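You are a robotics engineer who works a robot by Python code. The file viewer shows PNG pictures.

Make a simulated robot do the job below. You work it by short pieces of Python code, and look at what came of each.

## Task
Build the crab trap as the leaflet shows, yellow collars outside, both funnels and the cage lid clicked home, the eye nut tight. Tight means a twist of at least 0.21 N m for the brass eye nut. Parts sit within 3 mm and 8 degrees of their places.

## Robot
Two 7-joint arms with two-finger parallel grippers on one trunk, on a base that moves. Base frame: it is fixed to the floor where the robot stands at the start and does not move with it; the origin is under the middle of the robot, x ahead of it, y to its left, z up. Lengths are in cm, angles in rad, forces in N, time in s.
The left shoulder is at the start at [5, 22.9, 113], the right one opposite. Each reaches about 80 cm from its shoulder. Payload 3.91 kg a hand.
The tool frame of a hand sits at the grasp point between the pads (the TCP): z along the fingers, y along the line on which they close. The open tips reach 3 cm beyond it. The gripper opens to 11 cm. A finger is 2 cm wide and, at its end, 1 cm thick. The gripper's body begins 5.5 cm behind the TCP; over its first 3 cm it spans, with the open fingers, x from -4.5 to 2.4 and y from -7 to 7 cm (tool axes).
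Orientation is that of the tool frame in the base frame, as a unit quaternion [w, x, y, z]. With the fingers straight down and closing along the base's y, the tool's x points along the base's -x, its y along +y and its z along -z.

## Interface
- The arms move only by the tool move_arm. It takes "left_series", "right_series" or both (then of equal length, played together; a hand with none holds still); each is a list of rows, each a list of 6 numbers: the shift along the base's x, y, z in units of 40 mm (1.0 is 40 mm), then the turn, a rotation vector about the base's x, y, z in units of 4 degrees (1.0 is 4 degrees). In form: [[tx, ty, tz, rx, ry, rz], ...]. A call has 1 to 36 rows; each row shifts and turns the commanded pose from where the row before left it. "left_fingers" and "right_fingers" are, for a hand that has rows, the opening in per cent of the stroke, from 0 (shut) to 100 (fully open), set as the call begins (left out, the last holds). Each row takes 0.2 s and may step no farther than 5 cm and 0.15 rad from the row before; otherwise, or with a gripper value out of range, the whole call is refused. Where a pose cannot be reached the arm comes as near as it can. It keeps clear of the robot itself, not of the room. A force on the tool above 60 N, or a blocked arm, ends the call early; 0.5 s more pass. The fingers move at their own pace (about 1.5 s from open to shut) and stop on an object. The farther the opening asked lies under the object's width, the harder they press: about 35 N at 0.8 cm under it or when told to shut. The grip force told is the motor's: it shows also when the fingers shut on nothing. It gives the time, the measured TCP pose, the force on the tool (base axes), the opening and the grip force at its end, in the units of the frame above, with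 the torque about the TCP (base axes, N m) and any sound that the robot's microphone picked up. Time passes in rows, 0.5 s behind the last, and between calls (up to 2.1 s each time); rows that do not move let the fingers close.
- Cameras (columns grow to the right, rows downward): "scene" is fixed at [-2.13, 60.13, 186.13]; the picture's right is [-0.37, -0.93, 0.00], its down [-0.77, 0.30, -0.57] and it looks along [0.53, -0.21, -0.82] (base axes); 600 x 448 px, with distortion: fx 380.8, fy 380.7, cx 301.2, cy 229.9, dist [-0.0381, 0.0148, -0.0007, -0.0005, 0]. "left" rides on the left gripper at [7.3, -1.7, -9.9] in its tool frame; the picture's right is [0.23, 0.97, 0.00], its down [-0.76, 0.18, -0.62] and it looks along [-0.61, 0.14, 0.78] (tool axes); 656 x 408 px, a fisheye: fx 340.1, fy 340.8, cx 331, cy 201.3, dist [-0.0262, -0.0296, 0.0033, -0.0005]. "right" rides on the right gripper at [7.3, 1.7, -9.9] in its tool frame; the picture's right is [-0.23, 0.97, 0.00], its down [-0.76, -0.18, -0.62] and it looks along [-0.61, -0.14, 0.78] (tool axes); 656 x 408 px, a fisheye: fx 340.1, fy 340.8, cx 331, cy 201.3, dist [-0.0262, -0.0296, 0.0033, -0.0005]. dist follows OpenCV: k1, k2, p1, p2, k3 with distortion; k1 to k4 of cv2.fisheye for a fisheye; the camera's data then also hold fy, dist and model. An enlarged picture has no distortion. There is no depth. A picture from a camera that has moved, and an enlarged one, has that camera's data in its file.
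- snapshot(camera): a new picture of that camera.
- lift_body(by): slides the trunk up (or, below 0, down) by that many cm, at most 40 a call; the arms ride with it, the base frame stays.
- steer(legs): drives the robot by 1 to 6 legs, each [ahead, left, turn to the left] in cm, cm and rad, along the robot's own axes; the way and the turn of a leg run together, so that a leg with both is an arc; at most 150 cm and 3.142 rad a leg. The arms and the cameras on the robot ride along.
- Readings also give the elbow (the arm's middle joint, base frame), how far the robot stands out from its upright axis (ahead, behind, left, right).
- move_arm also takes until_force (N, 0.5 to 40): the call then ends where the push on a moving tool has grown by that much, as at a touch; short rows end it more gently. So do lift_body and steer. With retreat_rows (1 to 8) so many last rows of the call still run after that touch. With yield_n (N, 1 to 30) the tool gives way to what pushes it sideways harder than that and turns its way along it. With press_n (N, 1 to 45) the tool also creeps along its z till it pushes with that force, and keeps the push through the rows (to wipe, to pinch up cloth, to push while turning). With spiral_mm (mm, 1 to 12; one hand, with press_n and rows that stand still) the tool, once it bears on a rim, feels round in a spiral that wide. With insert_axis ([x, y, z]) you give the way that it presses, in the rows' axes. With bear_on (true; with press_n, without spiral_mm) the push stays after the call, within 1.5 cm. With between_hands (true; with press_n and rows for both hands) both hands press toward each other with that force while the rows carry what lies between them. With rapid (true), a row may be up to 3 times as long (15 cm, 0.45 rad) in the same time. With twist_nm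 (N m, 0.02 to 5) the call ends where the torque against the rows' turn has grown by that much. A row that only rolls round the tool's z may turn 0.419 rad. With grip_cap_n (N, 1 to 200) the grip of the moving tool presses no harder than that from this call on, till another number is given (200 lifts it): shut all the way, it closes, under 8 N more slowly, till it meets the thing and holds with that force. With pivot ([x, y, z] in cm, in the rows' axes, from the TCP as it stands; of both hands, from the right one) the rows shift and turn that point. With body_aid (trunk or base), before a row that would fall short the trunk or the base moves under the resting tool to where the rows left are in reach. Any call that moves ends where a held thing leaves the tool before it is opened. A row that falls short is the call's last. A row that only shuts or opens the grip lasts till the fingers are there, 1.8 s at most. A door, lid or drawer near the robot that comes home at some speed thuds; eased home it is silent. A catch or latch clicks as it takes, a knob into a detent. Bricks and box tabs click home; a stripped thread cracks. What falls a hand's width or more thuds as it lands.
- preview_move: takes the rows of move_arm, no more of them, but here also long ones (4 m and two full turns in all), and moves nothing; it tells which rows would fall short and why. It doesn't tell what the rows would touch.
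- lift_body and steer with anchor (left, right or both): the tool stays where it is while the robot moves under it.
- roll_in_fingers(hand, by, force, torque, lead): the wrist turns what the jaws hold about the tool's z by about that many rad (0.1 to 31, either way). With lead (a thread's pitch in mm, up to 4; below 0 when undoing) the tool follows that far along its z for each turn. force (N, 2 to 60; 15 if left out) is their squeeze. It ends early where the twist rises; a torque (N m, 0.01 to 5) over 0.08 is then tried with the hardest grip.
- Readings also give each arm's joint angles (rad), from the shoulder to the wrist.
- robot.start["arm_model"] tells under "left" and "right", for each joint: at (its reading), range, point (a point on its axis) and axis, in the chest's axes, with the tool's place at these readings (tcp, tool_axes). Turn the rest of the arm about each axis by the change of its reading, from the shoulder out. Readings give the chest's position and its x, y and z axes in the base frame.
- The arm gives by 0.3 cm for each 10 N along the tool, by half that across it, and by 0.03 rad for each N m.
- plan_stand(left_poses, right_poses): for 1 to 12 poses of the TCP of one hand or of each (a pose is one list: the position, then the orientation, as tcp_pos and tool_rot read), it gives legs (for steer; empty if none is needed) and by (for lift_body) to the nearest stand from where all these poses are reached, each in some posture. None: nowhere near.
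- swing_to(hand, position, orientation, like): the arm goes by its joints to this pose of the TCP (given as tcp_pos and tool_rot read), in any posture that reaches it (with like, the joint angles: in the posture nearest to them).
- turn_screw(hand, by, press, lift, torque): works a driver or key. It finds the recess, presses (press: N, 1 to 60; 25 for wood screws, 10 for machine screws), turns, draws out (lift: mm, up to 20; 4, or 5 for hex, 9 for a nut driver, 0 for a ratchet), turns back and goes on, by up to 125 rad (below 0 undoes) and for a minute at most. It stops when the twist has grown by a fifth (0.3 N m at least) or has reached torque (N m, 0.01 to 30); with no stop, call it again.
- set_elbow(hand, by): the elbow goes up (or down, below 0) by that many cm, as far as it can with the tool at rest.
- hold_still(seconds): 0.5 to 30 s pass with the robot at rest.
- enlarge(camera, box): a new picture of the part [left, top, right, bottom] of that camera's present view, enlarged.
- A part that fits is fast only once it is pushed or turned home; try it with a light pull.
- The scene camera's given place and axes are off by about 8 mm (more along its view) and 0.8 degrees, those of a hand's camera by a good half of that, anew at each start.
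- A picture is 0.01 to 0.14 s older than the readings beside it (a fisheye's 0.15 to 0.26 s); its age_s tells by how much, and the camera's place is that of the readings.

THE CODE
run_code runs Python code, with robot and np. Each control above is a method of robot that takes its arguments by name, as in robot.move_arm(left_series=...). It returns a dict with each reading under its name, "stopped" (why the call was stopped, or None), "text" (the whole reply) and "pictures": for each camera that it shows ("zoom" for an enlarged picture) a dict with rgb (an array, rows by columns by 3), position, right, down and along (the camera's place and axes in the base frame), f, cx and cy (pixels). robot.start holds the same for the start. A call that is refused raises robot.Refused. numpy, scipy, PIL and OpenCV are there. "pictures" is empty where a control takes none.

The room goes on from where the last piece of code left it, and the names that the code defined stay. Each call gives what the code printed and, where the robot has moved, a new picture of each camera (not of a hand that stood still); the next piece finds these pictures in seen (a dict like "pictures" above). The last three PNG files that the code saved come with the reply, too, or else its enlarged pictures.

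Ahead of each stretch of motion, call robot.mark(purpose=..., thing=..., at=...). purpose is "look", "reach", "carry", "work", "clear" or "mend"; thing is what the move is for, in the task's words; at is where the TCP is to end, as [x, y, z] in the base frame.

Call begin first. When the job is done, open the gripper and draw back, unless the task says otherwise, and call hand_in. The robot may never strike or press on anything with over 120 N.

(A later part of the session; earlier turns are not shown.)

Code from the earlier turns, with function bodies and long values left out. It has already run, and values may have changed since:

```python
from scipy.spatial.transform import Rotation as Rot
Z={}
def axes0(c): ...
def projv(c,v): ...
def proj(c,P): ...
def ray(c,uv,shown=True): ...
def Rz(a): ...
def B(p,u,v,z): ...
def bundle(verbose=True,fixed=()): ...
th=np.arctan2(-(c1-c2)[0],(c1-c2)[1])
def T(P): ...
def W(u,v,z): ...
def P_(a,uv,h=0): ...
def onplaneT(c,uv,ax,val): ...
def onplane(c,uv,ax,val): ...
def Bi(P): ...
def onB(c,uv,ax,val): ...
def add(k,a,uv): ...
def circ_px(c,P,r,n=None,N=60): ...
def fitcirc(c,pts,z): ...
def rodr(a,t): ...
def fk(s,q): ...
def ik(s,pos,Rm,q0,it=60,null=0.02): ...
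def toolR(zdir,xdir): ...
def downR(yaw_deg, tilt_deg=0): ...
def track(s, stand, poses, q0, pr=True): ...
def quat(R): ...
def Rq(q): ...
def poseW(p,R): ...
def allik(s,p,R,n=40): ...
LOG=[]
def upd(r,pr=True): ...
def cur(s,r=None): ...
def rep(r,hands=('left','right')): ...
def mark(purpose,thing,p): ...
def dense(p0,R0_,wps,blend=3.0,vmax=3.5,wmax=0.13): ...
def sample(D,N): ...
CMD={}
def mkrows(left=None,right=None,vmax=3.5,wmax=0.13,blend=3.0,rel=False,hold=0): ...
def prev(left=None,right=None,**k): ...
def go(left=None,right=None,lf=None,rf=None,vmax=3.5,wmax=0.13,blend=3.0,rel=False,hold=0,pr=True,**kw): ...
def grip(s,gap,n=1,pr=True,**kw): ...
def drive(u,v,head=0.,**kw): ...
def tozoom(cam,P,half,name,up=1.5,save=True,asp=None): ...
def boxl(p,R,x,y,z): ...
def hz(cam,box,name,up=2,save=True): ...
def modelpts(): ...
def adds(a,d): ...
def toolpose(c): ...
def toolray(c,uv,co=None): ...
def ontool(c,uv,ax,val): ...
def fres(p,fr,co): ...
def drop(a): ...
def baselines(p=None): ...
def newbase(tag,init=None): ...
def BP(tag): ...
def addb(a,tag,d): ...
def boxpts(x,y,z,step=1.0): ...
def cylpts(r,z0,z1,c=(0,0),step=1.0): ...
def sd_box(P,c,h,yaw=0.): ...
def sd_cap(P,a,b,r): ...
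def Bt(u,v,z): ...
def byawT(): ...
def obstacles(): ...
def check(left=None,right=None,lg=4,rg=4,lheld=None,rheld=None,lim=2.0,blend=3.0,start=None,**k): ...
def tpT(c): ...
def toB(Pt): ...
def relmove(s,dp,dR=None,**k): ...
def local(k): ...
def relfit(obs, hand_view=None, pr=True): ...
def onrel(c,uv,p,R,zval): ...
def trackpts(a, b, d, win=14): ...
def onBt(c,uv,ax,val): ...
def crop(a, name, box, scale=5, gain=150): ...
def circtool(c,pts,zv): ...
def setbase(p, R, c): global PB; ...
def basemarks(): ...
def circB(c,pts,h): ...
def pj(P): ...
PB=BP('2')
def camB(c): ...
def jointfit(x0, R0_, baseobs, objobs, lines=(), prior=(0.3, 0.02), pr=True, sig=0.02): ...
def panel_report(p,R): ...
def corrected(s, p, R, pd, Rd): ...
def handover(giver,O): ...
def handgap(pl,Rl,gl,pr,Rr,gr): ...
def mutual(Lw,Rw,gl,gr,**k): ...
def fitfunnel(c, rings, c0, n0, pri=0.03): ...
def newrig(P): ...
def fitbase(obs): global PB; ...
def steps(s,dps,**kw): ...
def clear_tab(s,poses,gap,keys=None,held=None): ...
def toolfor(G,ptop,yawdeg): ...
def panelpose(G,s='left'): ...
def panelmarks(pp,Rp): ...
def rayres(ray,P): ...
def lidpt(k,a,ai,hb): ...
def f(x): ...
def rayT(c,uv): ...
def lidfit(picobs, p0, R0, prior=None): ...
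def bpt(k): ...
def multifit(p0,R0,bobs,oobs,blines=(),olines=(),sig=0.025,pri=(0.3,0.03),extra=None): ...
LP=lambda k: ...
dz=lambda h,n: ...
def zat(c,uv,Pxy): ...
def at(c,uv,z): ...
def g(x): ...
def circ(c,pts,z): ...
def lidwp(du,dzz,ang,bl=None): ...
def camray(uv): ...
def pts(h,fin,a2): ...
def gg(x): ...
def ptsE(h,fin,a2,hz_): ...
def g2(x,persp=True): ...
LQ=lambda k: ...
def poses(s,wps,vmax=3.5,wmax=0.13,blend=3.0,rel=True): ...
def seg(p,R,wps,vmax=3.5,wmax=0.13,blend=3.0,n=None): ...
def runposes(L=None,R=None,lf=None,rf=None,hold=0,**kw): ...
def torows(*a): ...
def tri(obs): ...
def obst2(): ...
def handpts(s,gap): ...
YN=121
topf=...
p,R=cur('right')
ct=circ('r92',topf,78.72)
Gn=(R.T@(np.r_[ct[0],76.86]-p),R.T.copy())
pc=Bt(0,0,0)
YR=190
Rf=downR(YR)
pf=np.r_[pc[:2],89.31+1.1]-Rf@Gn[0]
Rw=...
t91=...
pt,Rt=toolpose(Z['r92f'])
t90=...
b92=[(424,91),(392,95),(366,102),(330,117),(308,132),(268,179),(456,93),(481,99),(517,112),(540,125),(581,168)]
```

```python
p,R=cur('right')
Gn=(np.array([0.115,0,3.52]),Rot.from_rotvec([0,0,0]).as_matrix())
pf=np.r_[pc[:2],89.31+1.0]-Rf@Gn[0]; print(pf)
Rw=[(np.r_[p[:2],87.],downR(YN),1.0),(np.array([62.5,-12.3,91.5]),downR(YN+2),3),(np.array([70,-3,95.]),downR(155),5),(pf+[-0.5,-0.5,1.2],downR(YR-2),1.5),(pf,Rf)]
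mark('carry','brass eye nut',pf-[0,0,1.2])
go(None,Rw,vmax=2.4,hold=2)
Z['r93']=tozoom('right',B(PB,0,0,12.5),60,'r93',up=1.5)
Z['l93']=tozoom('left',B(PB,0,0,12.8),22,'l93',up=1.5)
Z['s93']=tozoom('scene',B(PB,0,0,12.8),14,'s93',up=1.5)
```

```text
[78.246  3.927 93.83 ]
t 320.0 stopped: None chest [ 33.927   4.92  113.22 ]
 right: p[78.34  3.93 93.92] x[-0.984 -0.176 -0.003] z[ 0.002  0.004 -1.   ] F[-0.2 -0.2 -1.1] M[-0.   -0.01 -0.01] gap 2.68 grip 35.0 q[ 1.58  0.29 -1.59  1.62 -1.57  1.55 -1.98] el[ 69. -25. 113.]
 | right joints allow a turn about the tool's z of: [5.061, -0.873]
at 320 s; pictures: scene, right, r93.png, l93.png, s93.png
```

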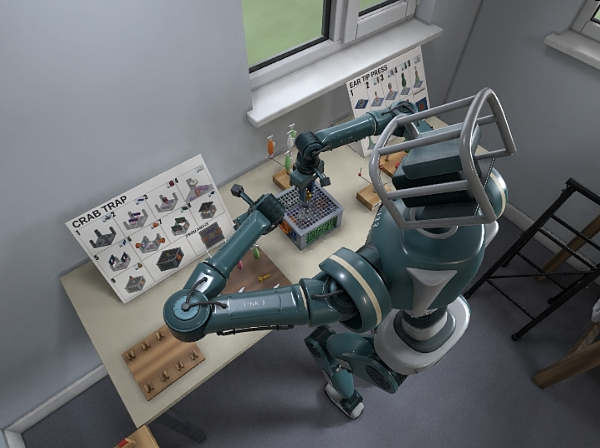

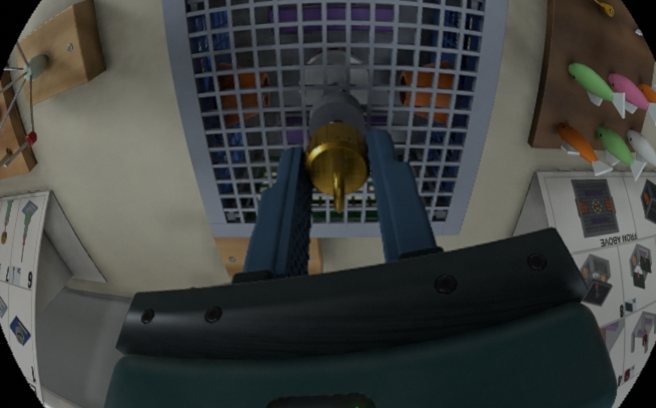

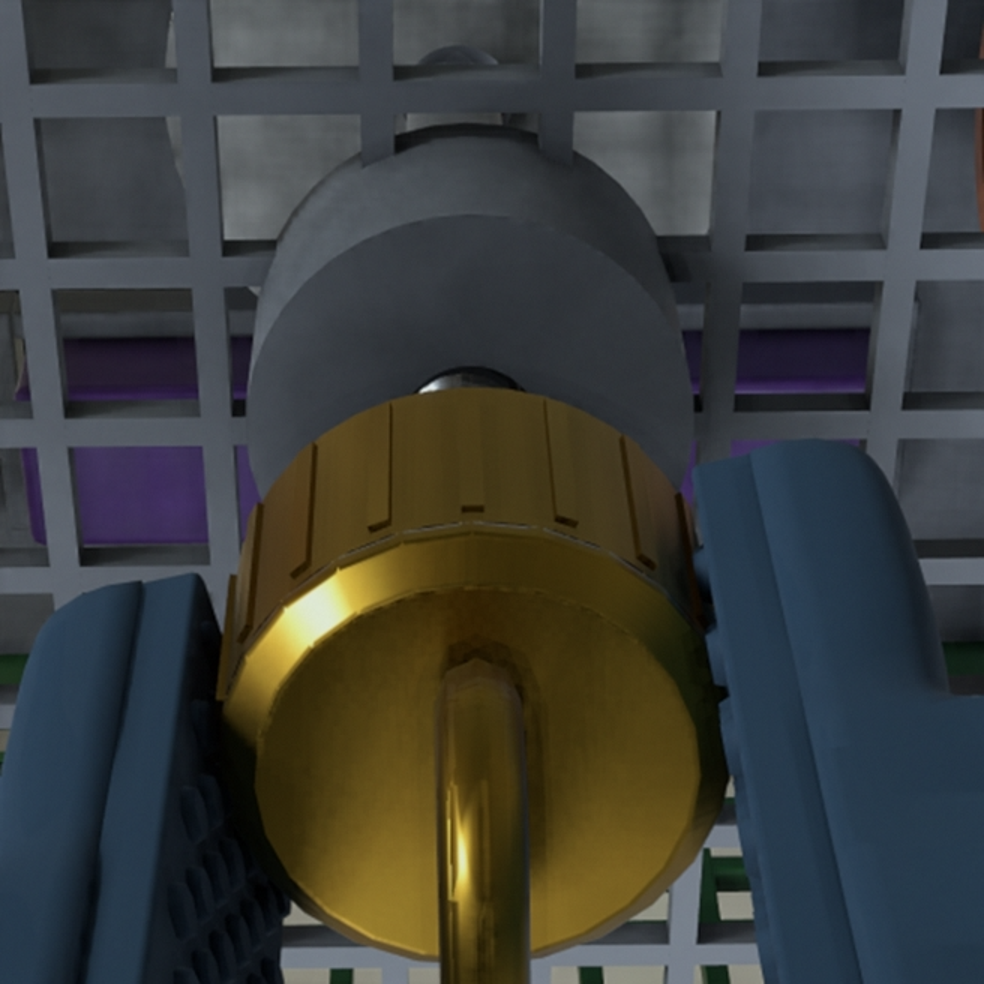

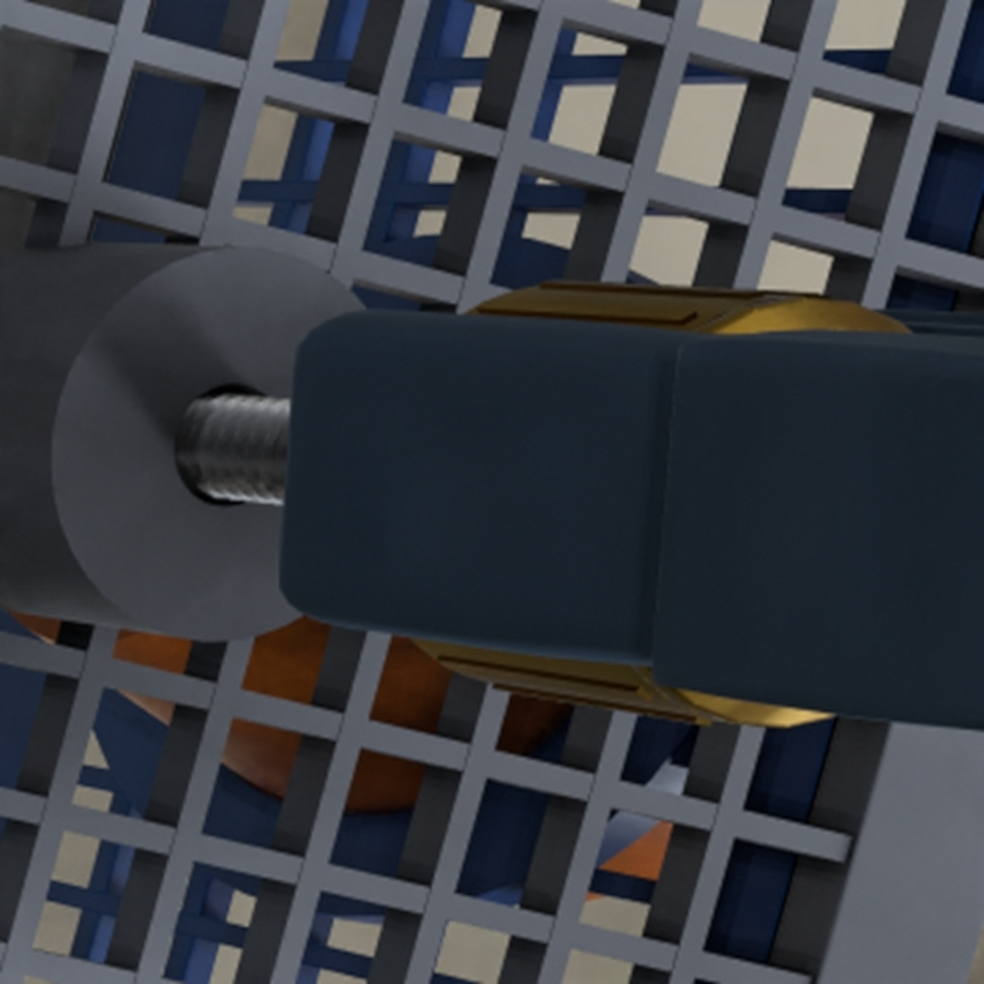

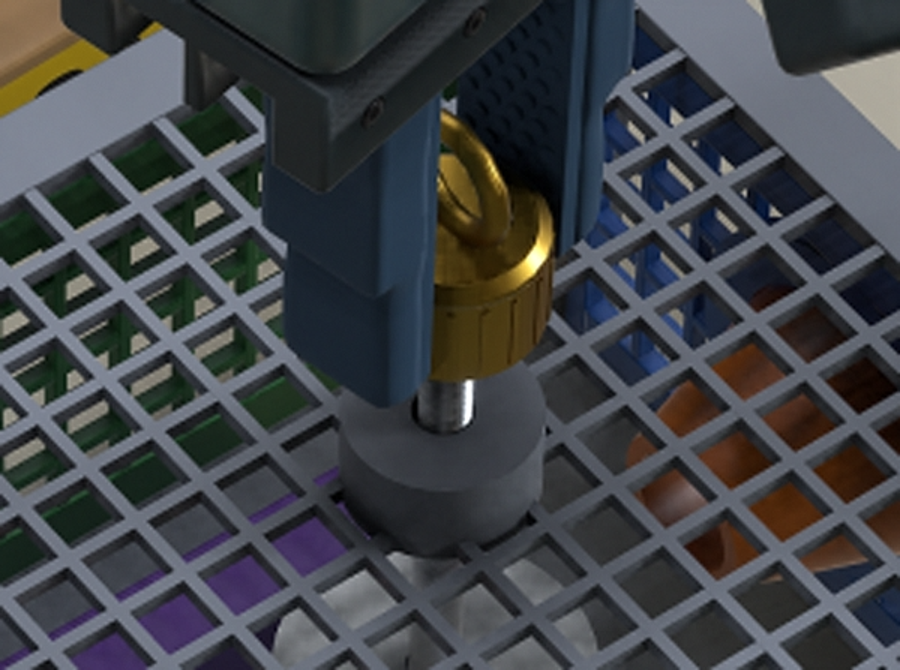

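```python
bo=[(470,214),(400,225),(340,257),(290,305),(258,365),(248,430),(540,223),(600,253),(650,300),(682,360),(694,425)]
for zv in (5.9,6.0,6.1):
    c,r=circtool(Z['r93'],bo,zv); print('boss',c.round(3),round(2*r,3))
nb=[(470,389),(430,392),(392,400),(350,420),(318,441),(263,502),(510,391),(544,398),(590,415),(620,434),(676,490)]
for zv in (3.52,):
    c,r=circtool(Z['r93'],nb,zv); print('nut bot',c.round(3),round(2*r,3))
def lat(c,uv,Pxy=None):
    o,d=rayT(c,uv); Pxy=pc[:2] if Pxy is None else Pxy
    h=d[:2]/np.linalg.norm(d[:2]); n=np.array([-h[1],h[0]])
    return round(float((o[:2]-Pxy)@n),3),n.round(2),round(float(zat(c,uv,Pxy)),2)
for nm,c,uvs in (('l rod','l93',[(235,394),(235,499),(285,398),(275,504)]),('l boss','l93',[(100,245),(30,613),(200,244),(160,637)]),('l nut','l93',[(600,283),(500,690),(800,294),(700,722)]),
                 ('s rod','s93',[(417,395),(474,395)]),('s boss','s93',[(340,440),(545,430),(342,480),(543,480)]),('s nut','s93',[(553,260),(551,300)]),
                 ('r boss','r93',[(258,320),(680,320)]),('r rod','r93',[(468,372)]),('r nut','r93',[(226,620),(702,560),(472,510),(470,390),(478,660)])):
    print(nm,[lat(c,uv) for uv in uvs])
```

```text
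boss [0.099 0.02  5.9  ] 2.972
boss [0.051 0.01  6.   ] 2.991
boss [0.002 0.001 6.1  ] 3.009
nut bot [ 0.129 -0.003  3.52 ] 2.812
l rod [(0.553, array([0.99, 0.11]), 87.8), (-0.238, array([1.  , 0.07]), 87.93), (0.552, array([0.99, 0.11]), 88.22), (-0.242, array([1.  , 0.07]), 88.27)]
l boss [(1.643, array([0.99, 0.15]), 86.51), (-1.326, array([1.  , 0.03]), 86.33), (1.677, array([0.99, 0.15]), 87.41), (-1.355, array([1.  , 0.03]), 87.55)]
l nut [(1.503, array([0.99, 0.14]), 90.53), (-1.355, array([1.  , 0.03]), 90.27), (1.485, array([0.99, 0.14]), 91.84), (-1.36, array([1.  , 0.03]), 91.65)]
s rod [(0.459, array([0.66, 0.75]), 88.28), (-0.366, array([0.67, 0.74]), 88.33)]
s boss [(1.557, array([0.65, 0.76]), 87.21), (-1.421, array([0.68, 0.73]), 87.63), (1.512, array([0.65, 0.76]), 86.28), (-1.434, array([0.68, 0.73]), 86.47)]
s nut [(-1.398, array([0.68, 0.73]), 91.45), (-1.402, array([0.68, 0.73]), 90.57)]
r boss [(-1.561, array([0.19, 0.98]), 86.92), (1.404, array([-0.18,  0.98]), 87.15)]
r rod [(-0.087, array([0.01, 1.  ]), 87.26)]
r nut [(-1.551, array([0.19, 0.98]), 90.99), (1.275, array([-0.16,  0.99]), 90.39), (-0.092, array([0.01, 1.  ]), 89.25), (-0.078, array([0.01, 1.  ]), 87.54), (-0.087, array([0.01, 1.  ]), 91.06)]
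at 320 s; pictures: none, as the robot has not moved
```

```python
mark('carry','brass eye nut',(78.33,3.93,92.0))
steps('right',[np.array([0.08,0.0,-0.3])]+dz(0.25,2)+dz(0.13,14),until_force=4)
Z['l94']=tozoom('left',B(PB,0,0,12.3),22,'l94',up=1.5)
Z['s94']=tozoom('scene',B(PB,0,0,12.3),10,'s94',up=1.5)
Z['r94']=tozoom('right',B(PB,0,0,12.3),60,'r94',up=1.5)
```

```text
t 323.4 stopped: stopped in row 14 (right hand): the force on the tool changed by as much as was asked; the commanded pose now lies on the row's line, as far along as the tool got chest [ 33.927   4.92  113.22 ]
 left: p[75.88 27.03 99.96] x[ 0.826 -0.006  0.564] z[ 0.564 -0.002 -0.826] F[-0.  -0.1 -0.9] M[ 0.03 -0.02  0.02] gap 6.25 grip 0.0 q[ 1.78  1.13 -1.7   2.38 -2.04  1.37  1.31] el[ 54.  55. 116.]
 right: p[78.26  3.92 91.95] x[-0.984 -0.176 -0.003] z[ 0.002  0.004 -1.   ] F[-0.4  0.4 -0.8] M[ 0.    0.06 -0.05] gap 2.68 grip 34.9 q[ 1.55  0.29 -1.61  1.62 -1.6   1.52 -1.98] el[ 69. -25. 112.]
 | right joints allow a turn about the tool's z of: [4.887, -0.873] / stopped in row 14 (right hand): the force on the tool changed by as much as was asked; the commanded pose now lies on the row's line, as far along as the tool got
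at 323 s; pictures: scene, right, l94.png, s94.png, r94.png
```

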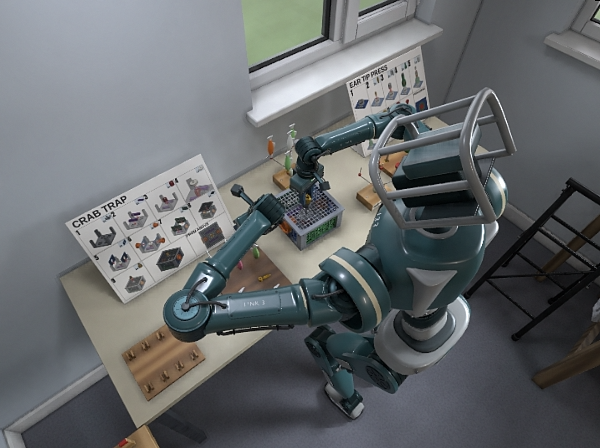

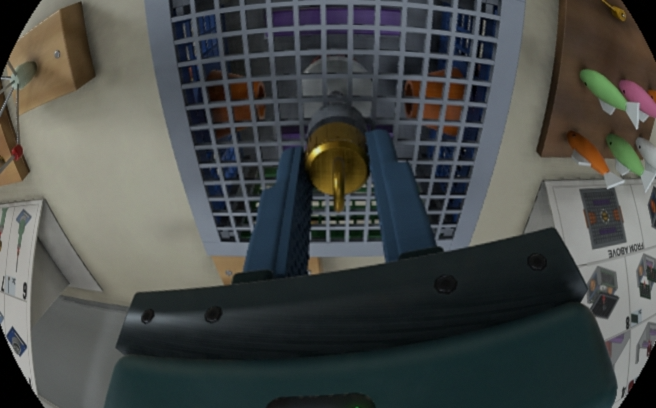

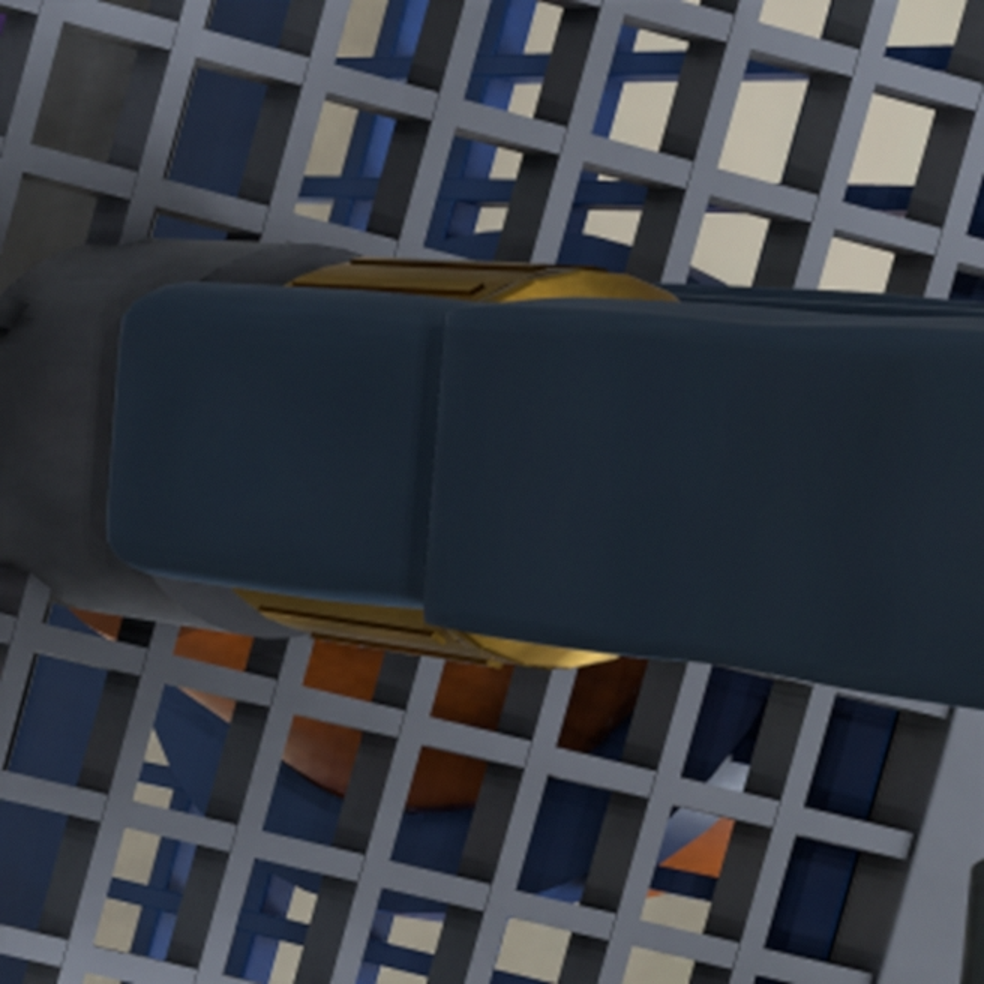

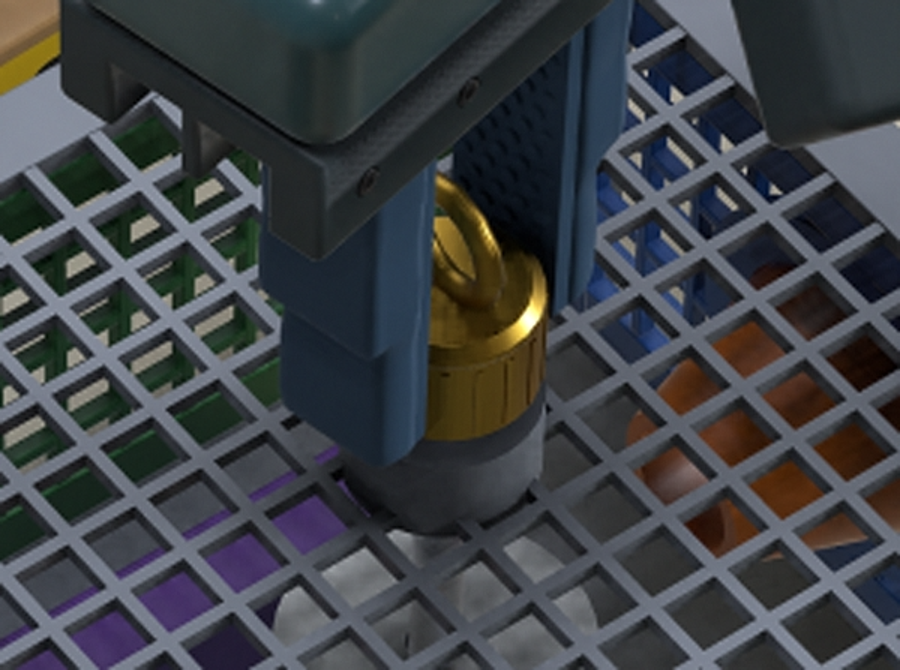

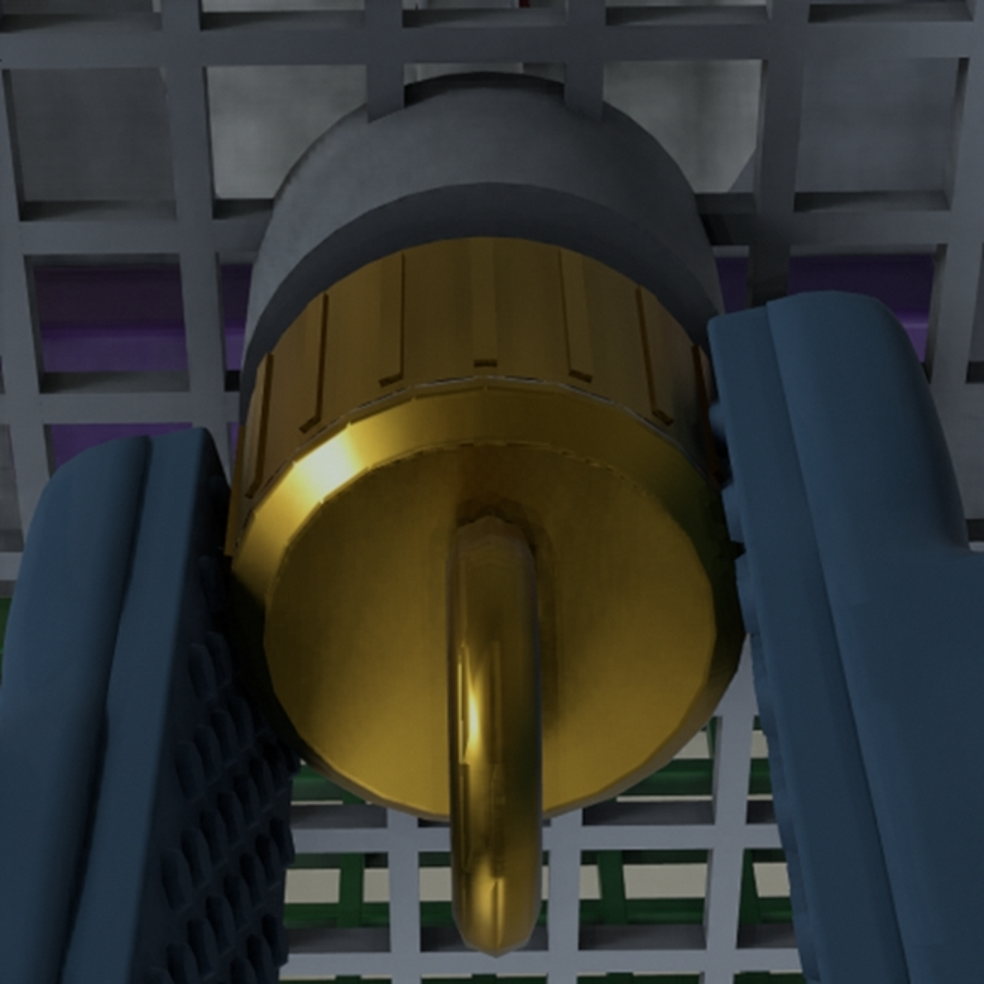

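```python
bo=[(485,183),(420,193),(350,228),(290,290),(550,193),(620,225),(680,280)]
for zv in (3.9,4.0,4.1):
    c,r=circtool(Z['r94'],bo,zv); print('boss',c.round(3),round(2*r,3))
CMD['left']=cur('left')
p,R=cur('right')
piv=Rz(th)@(R@np.array([0.11,0,3.5]))
mark('work','brass eye nut',(78.15,3.9,91.5))
rows=[[0,0,0,0,0,-np.degrees(0.144)/4]]*33
try:
    r=robot.move_arm(right_series=rows,press_n=4,twist_nm=0.24,pivot=[float(x) for x in piv]); upd(r); CMD['right']=cur('right')
    Z['s95']=tozoom('scene',B(PB,0,0,12.3),10,'s95',up=1.5)
    Z['r95']=tozoom('right',B(PB,0,0,12.3),60,'r95',up=1.5)
    Z['l95']=tozoom('left',B(PB,0,0,12.0),22,'l95',up=1.5)
except robot.Refused as e: print('refused',e)
```

```text
boss [0.353 0.062 3.9  ] 2.661
boss [0.299 0.051 4.   ] 2.68
boss [0.245 0.041 4.1  ] 2.699
t 330.4 stopped: None chest [ 33.883   4.914 113.22 ]
 left: p[75.85 27.02 99.99] x[ 0.826 -0.006  0.564] z[ 0.564 -0.002 -0.826] F[ 0.9 -0.2 -0.3] M[ 0.02  0.   -0.03] gap 6.25 grip 0.1 q[ 1.78  1.13 -1.7   2.38 -2.04  1.37  1.31] el[ 54.  55. 116.]
 right: p[78.14  4.16 91.88] x[ 0.138 -0.99  -0.003] z[-0.003  0.003 -1.   ] F[-3.  -1.5  2.6] M[-0.04 -0.04  0.02] gap 2.68 grip 35.2 q[ 1.47  0.28 -1.52  1.61 -1.66  1.6   2.76] el[ 69. -25. 110.]
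 | right joints allow a turn about the tool's z of: [0.175, -5.76]
at 330 s; pictures: scene, right, s95.png, r95.png, l95.png
```

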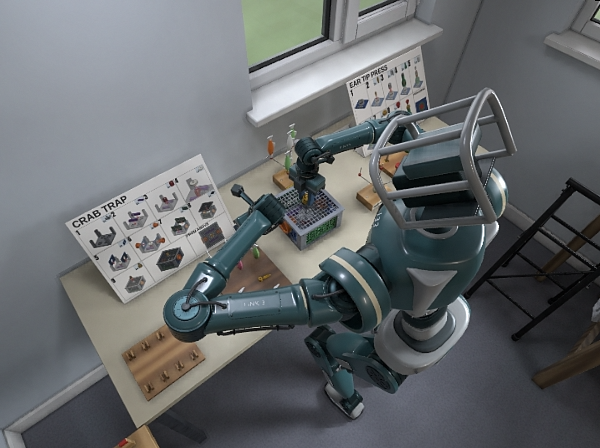

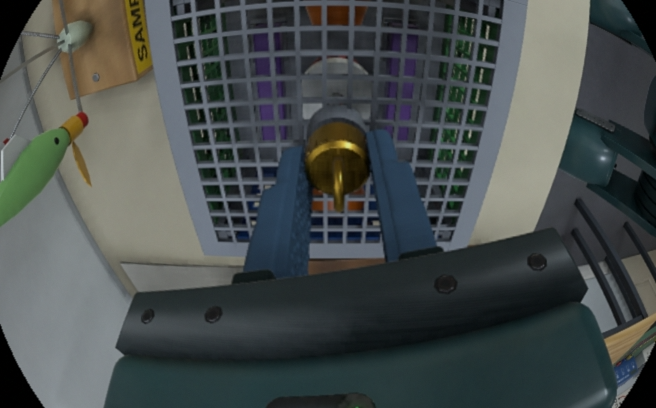

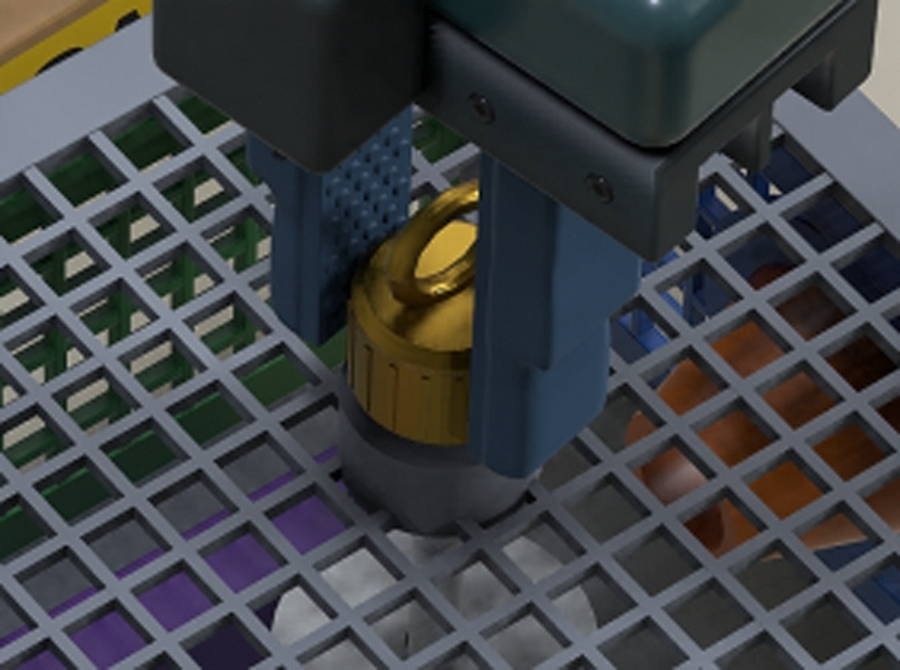

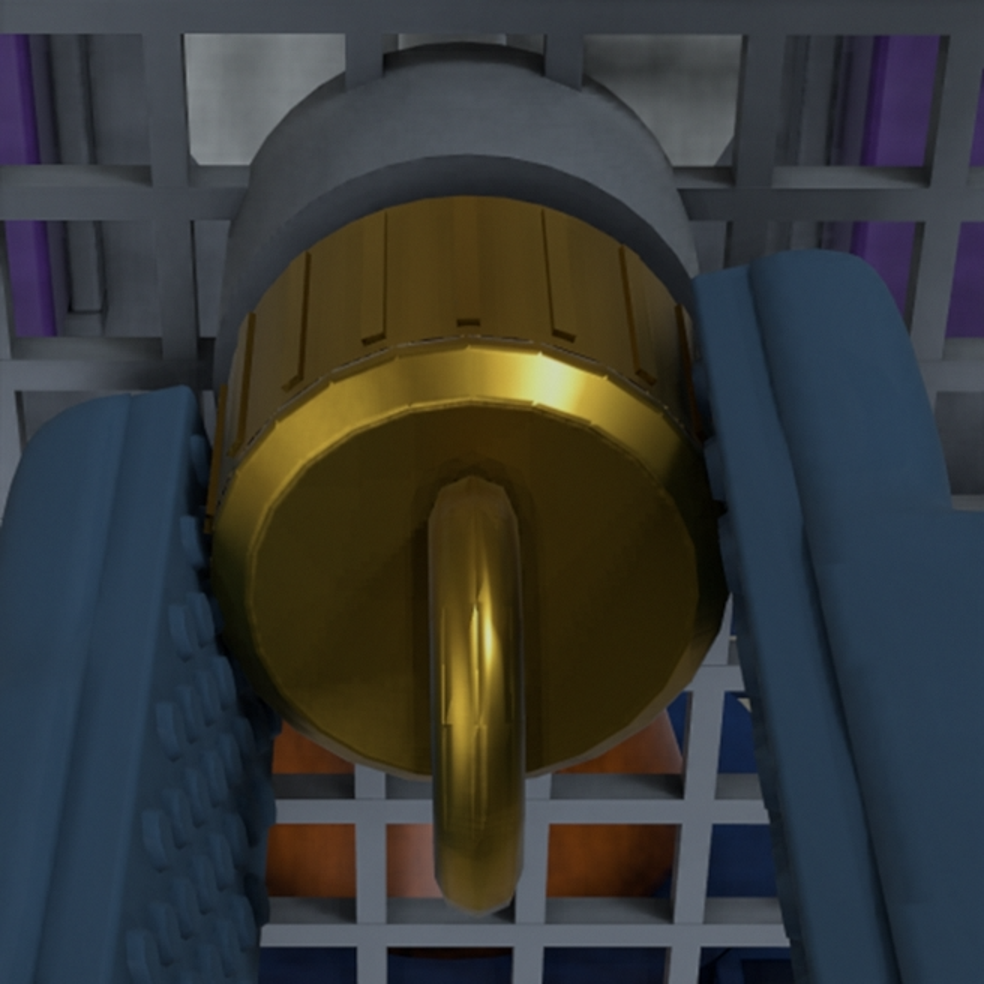

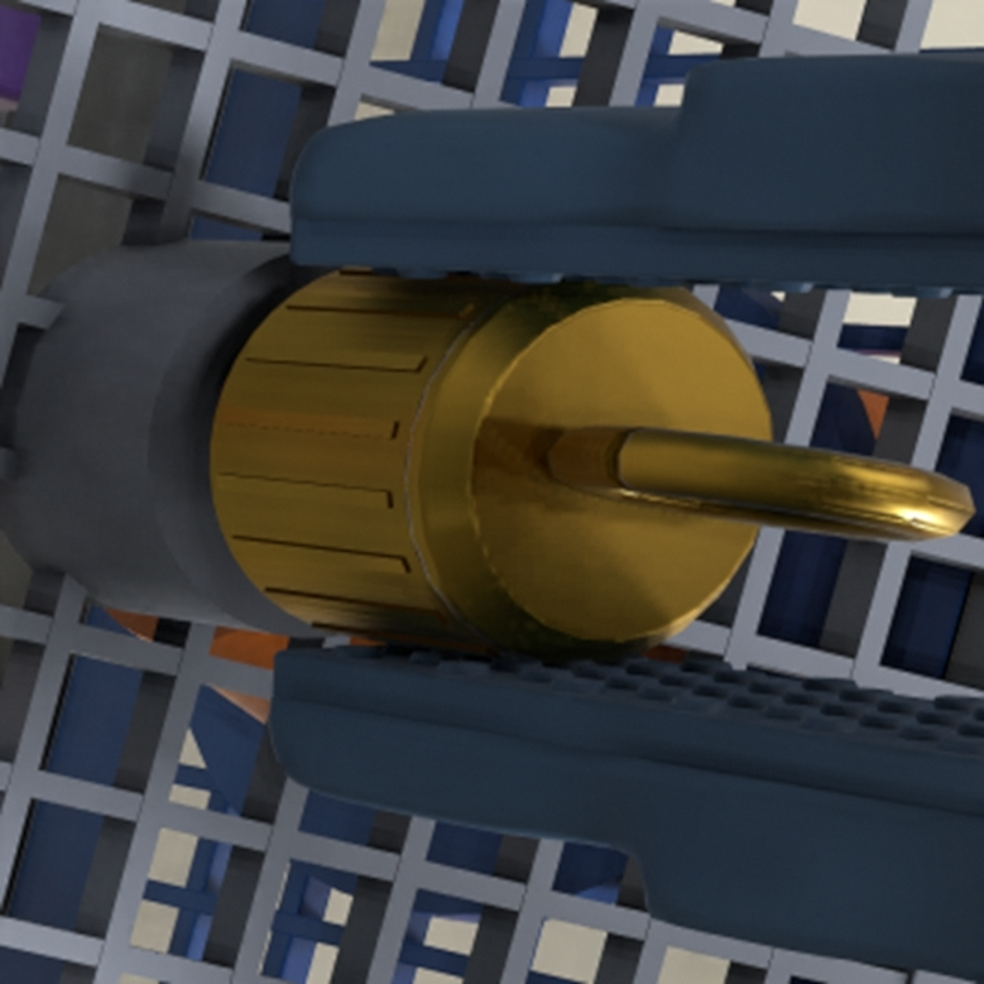

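```python
def gapL(c,ub,un):
    # heights of the boss's and the nut's near edges, from one picture
    o,d=rayT(c,ub); h=d[:2]/np.linalg.norm(d[:2])
    return zat(c,ub,pc[:2]-1.5*h),zat(c,un,pc[:2]-1.41*h)
for c,ub,un in (('r94',(485,183),(485,237)),('r95',(468,155),(468,196)),('l95',(148,448),(211,452))):
    a,b=gapL(c,ub,un); print(c,round(a,2),round(b,2),'gap',round(b-a,3))
mark('work','brass eye nut',(78.13,3.95,91.85))
sh=[float(x) for x in Rz(th)@np.array([-0.055,-0.14,0.05])/4]
back=5.5; n=14
rows=[[0.]*6,sh+[0,0,0]]+[[0,0,0,0,0,np.degrees(back/n)/4]]*n
try:
    r=robot.move_arm(right_series=rows,right_fingers=3.8/11*100); upd(r); CMD['right']=cur('right')
    Z['r96']=tozoom('right',B(PB,0,0,12.3),60,'r96',up=1.5)
    Z['l96']=tozoom('left',B(PB,0,0,12.0),22,'l96',up=1.5)
except robot.Refused as e: print('refused',e)
```

```text
r94 88.14 88.63 gap 0.494
r95 87.77 88.11 gap 0.34
l95 87.71 88.18 gap 0.464
t 334.7 stopped: None chest [ 33.927   4.92  113.22 ]
 left: p[75.89 27.03 99.96] x[ 0.826 -0.006  0.564] z[ 0.564 -0.002 -0.826] F[-0.5  1.   0.5] M[-0.01 -0.02 -0.03] gap 6.25 grip 0.0 q[ 1.78  1.13 -1.7   2.38 -2.04  1.37  1.31] el[ 54.  55. 116.]
 right: p[78.22  3.93 91.8 ] x[-0.598 -0.802 -0.004] z[ 0.001  0.004 -1.   ] F[-0.3 -0.6 -0.5] M[-0.   -0.04 -0.02] gap 3.79 grip 0.1 q[ 1.53  0.29 -1.6   1.62 -1.61  1.53 -2.74] el[ 69. -25. 112.]
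 | right joints allow a turn about the tool's z of: [5.76, -0.175]
at 335 s; pictures: scene, right, r96.png, l96.png
```

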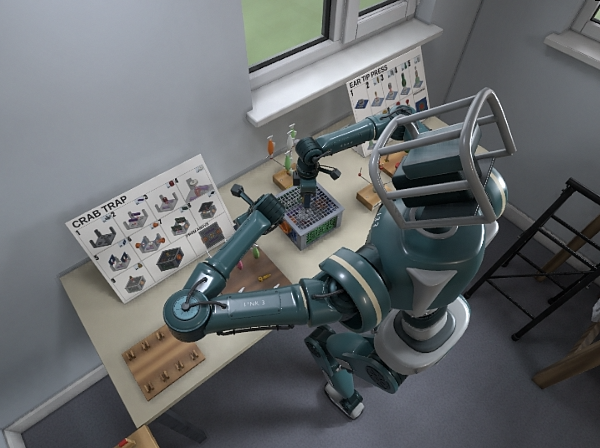

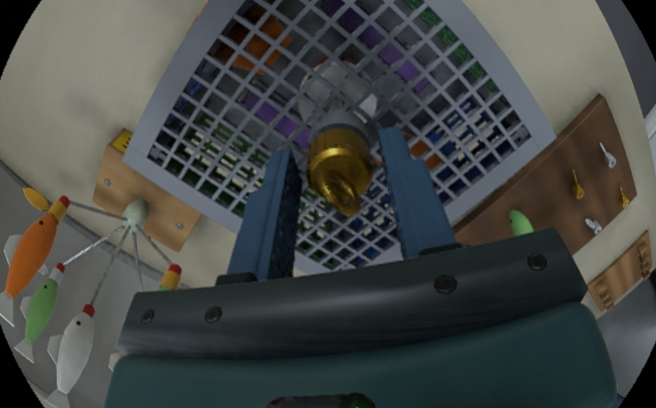

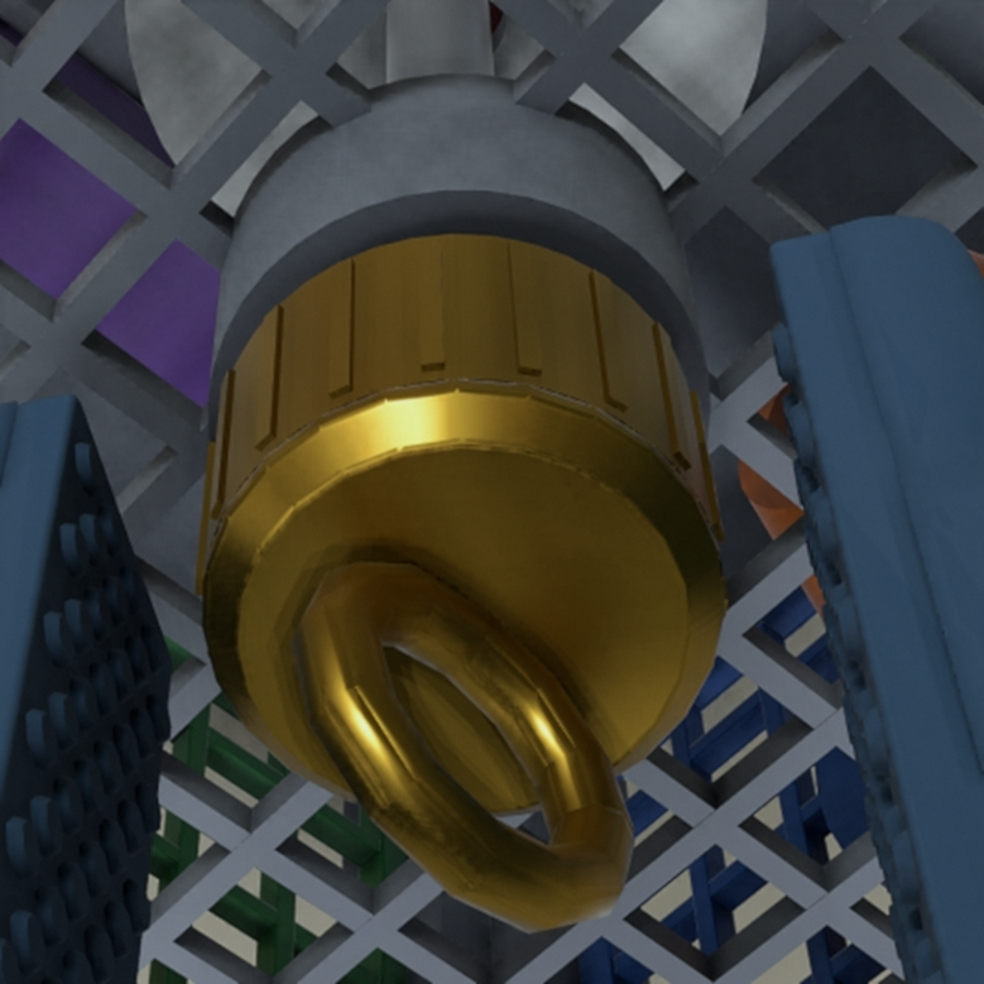

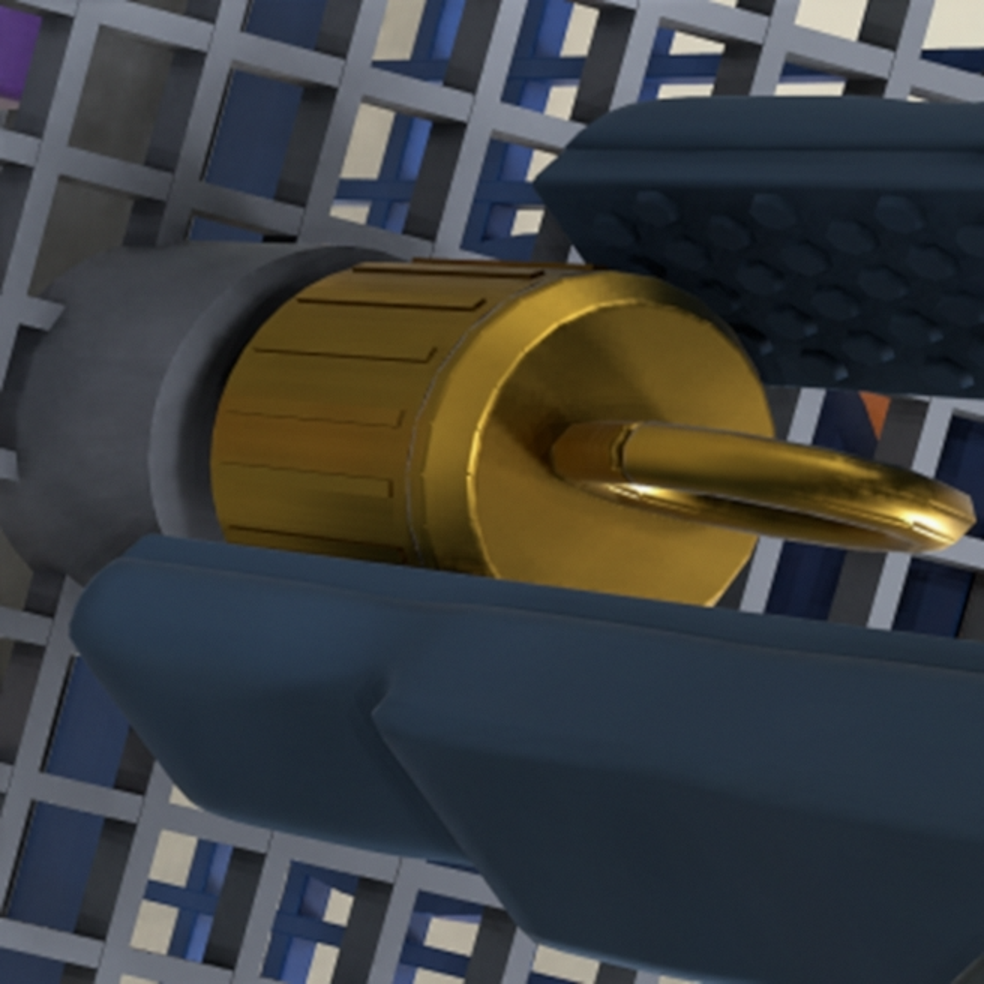

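```python
t96=[(463,443),(410,449),(355,467),(300,504),(260,552),(239,605),(240,660),(258,712),(520,448),(580,468),(632,503),(669,553),(688,610),(683,668),(655,722)]
for zv in (1.55,1.65,1.75):
    c,r=circtool(Z['r96'],t96,zv); print('top',c.round(3),round(2*r,3))
for c,ub,un in (('r96',(465,190),(455,234)),('l96',(149,448),(212,450))):
    a,b=gapL(c,ub,un); print(c,round(a,2),round(b,2),'gap',round(b-a,3))
print([lat('l96',uv) for uv in [(450,259),(570,267)]],[lat('l96',uv) for uv in [(170,244),(260,241)]])
```

```text
top [-0.153 -0.005  1.55 ] 2.419
top [-0.221 -0.018  1.65 ] 2.439
top [-0.29  -0.031  1.75 ] 2.46
r96 88.22 88.57 gap 0.352
l96 87.73 88.19 gap 0.461
[(1.678, array([0.99, 0.15]), 88.6), (1.652, array([0.99, 0.15]), 89.54)] [(1.717, array([0.99, 0.15]), 86.15), (1.764, array([0.99, 0.15]), 86.99)]
at 335 s; pictures: none, as the robot has not moved
```

```python
steps('right',[np.array([0.06,0.08,0.0])]+[np.zeros(3)]*2,right_fingers=2.15/11*100)
def stroke(a,n,tw=0.15,press=3):
    r=robot.move_arm(right_series=[[0,0,0,0,0,-np.degrees(a/n)/4]]*n,press_n=press,twist_nm=tw); upd(r,False); rep(r,('right',)); CMD['right']=cur('right'); return r
stroke(5.5,18)
Z['r97']=tozoom('right',B(PB,0,0,12.3),60,'r97',up=1.5)
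Z['l97']=tozoom('left',B(PB,0,0,12.0),22,'l97',up=1.5)
```

```text
t 335.7 stopped: None chest [ 33.898   4.898 113.22 ]
 left: p[75.87 27.   99.98] x[ 0.826 -0.006  0.564] z[ 0.564 -0.002 -0.826] F[-0.7  0.7  0.5] M[0.02 0.02 0.01] gap 6.25 grip 0.0 q[ 1.78  1.13 -1.7   2.38 -2.04  1.37  1.31] el[ 54.  55. 116.]
 right: p[78.23  3.95 91.79] x[-0.597 -0.803 -0.002] z[-0.001  0.004 -1.   ] F[-2.6 -2.2  0.2] M[-0.02  0.03 -0.02] gap 2.73 grip 21.2 q[ 1.53  0.29 -1.6   1.62 -1.61  1.53 -2.74] el[ 69. -25. 112.]
 | right joints allow a turn about the tool's z of: [5.76, -0.175]
t 339.8 stopped: None chest [ 33.92    4.901 113.22 ]
 right: p[78.29  3.92 91.62] x[ 0.144 -0.99   0.001] z[ 0.003 -0.    -1.   ] F[-0.4 -3.5  1. ] M[-0.12  0.18  0.05] gap 2.78 grip 21.1 q[ 1.41  0.28 -1.45  1.62 -1.72  1.66  2.75] el[ 69. -25. 108.]
 | right joints allow a turn about the tool's z of: [0.175, -5.76]
at 340 s; pictures: scene, right, r97.png, l97.png
```

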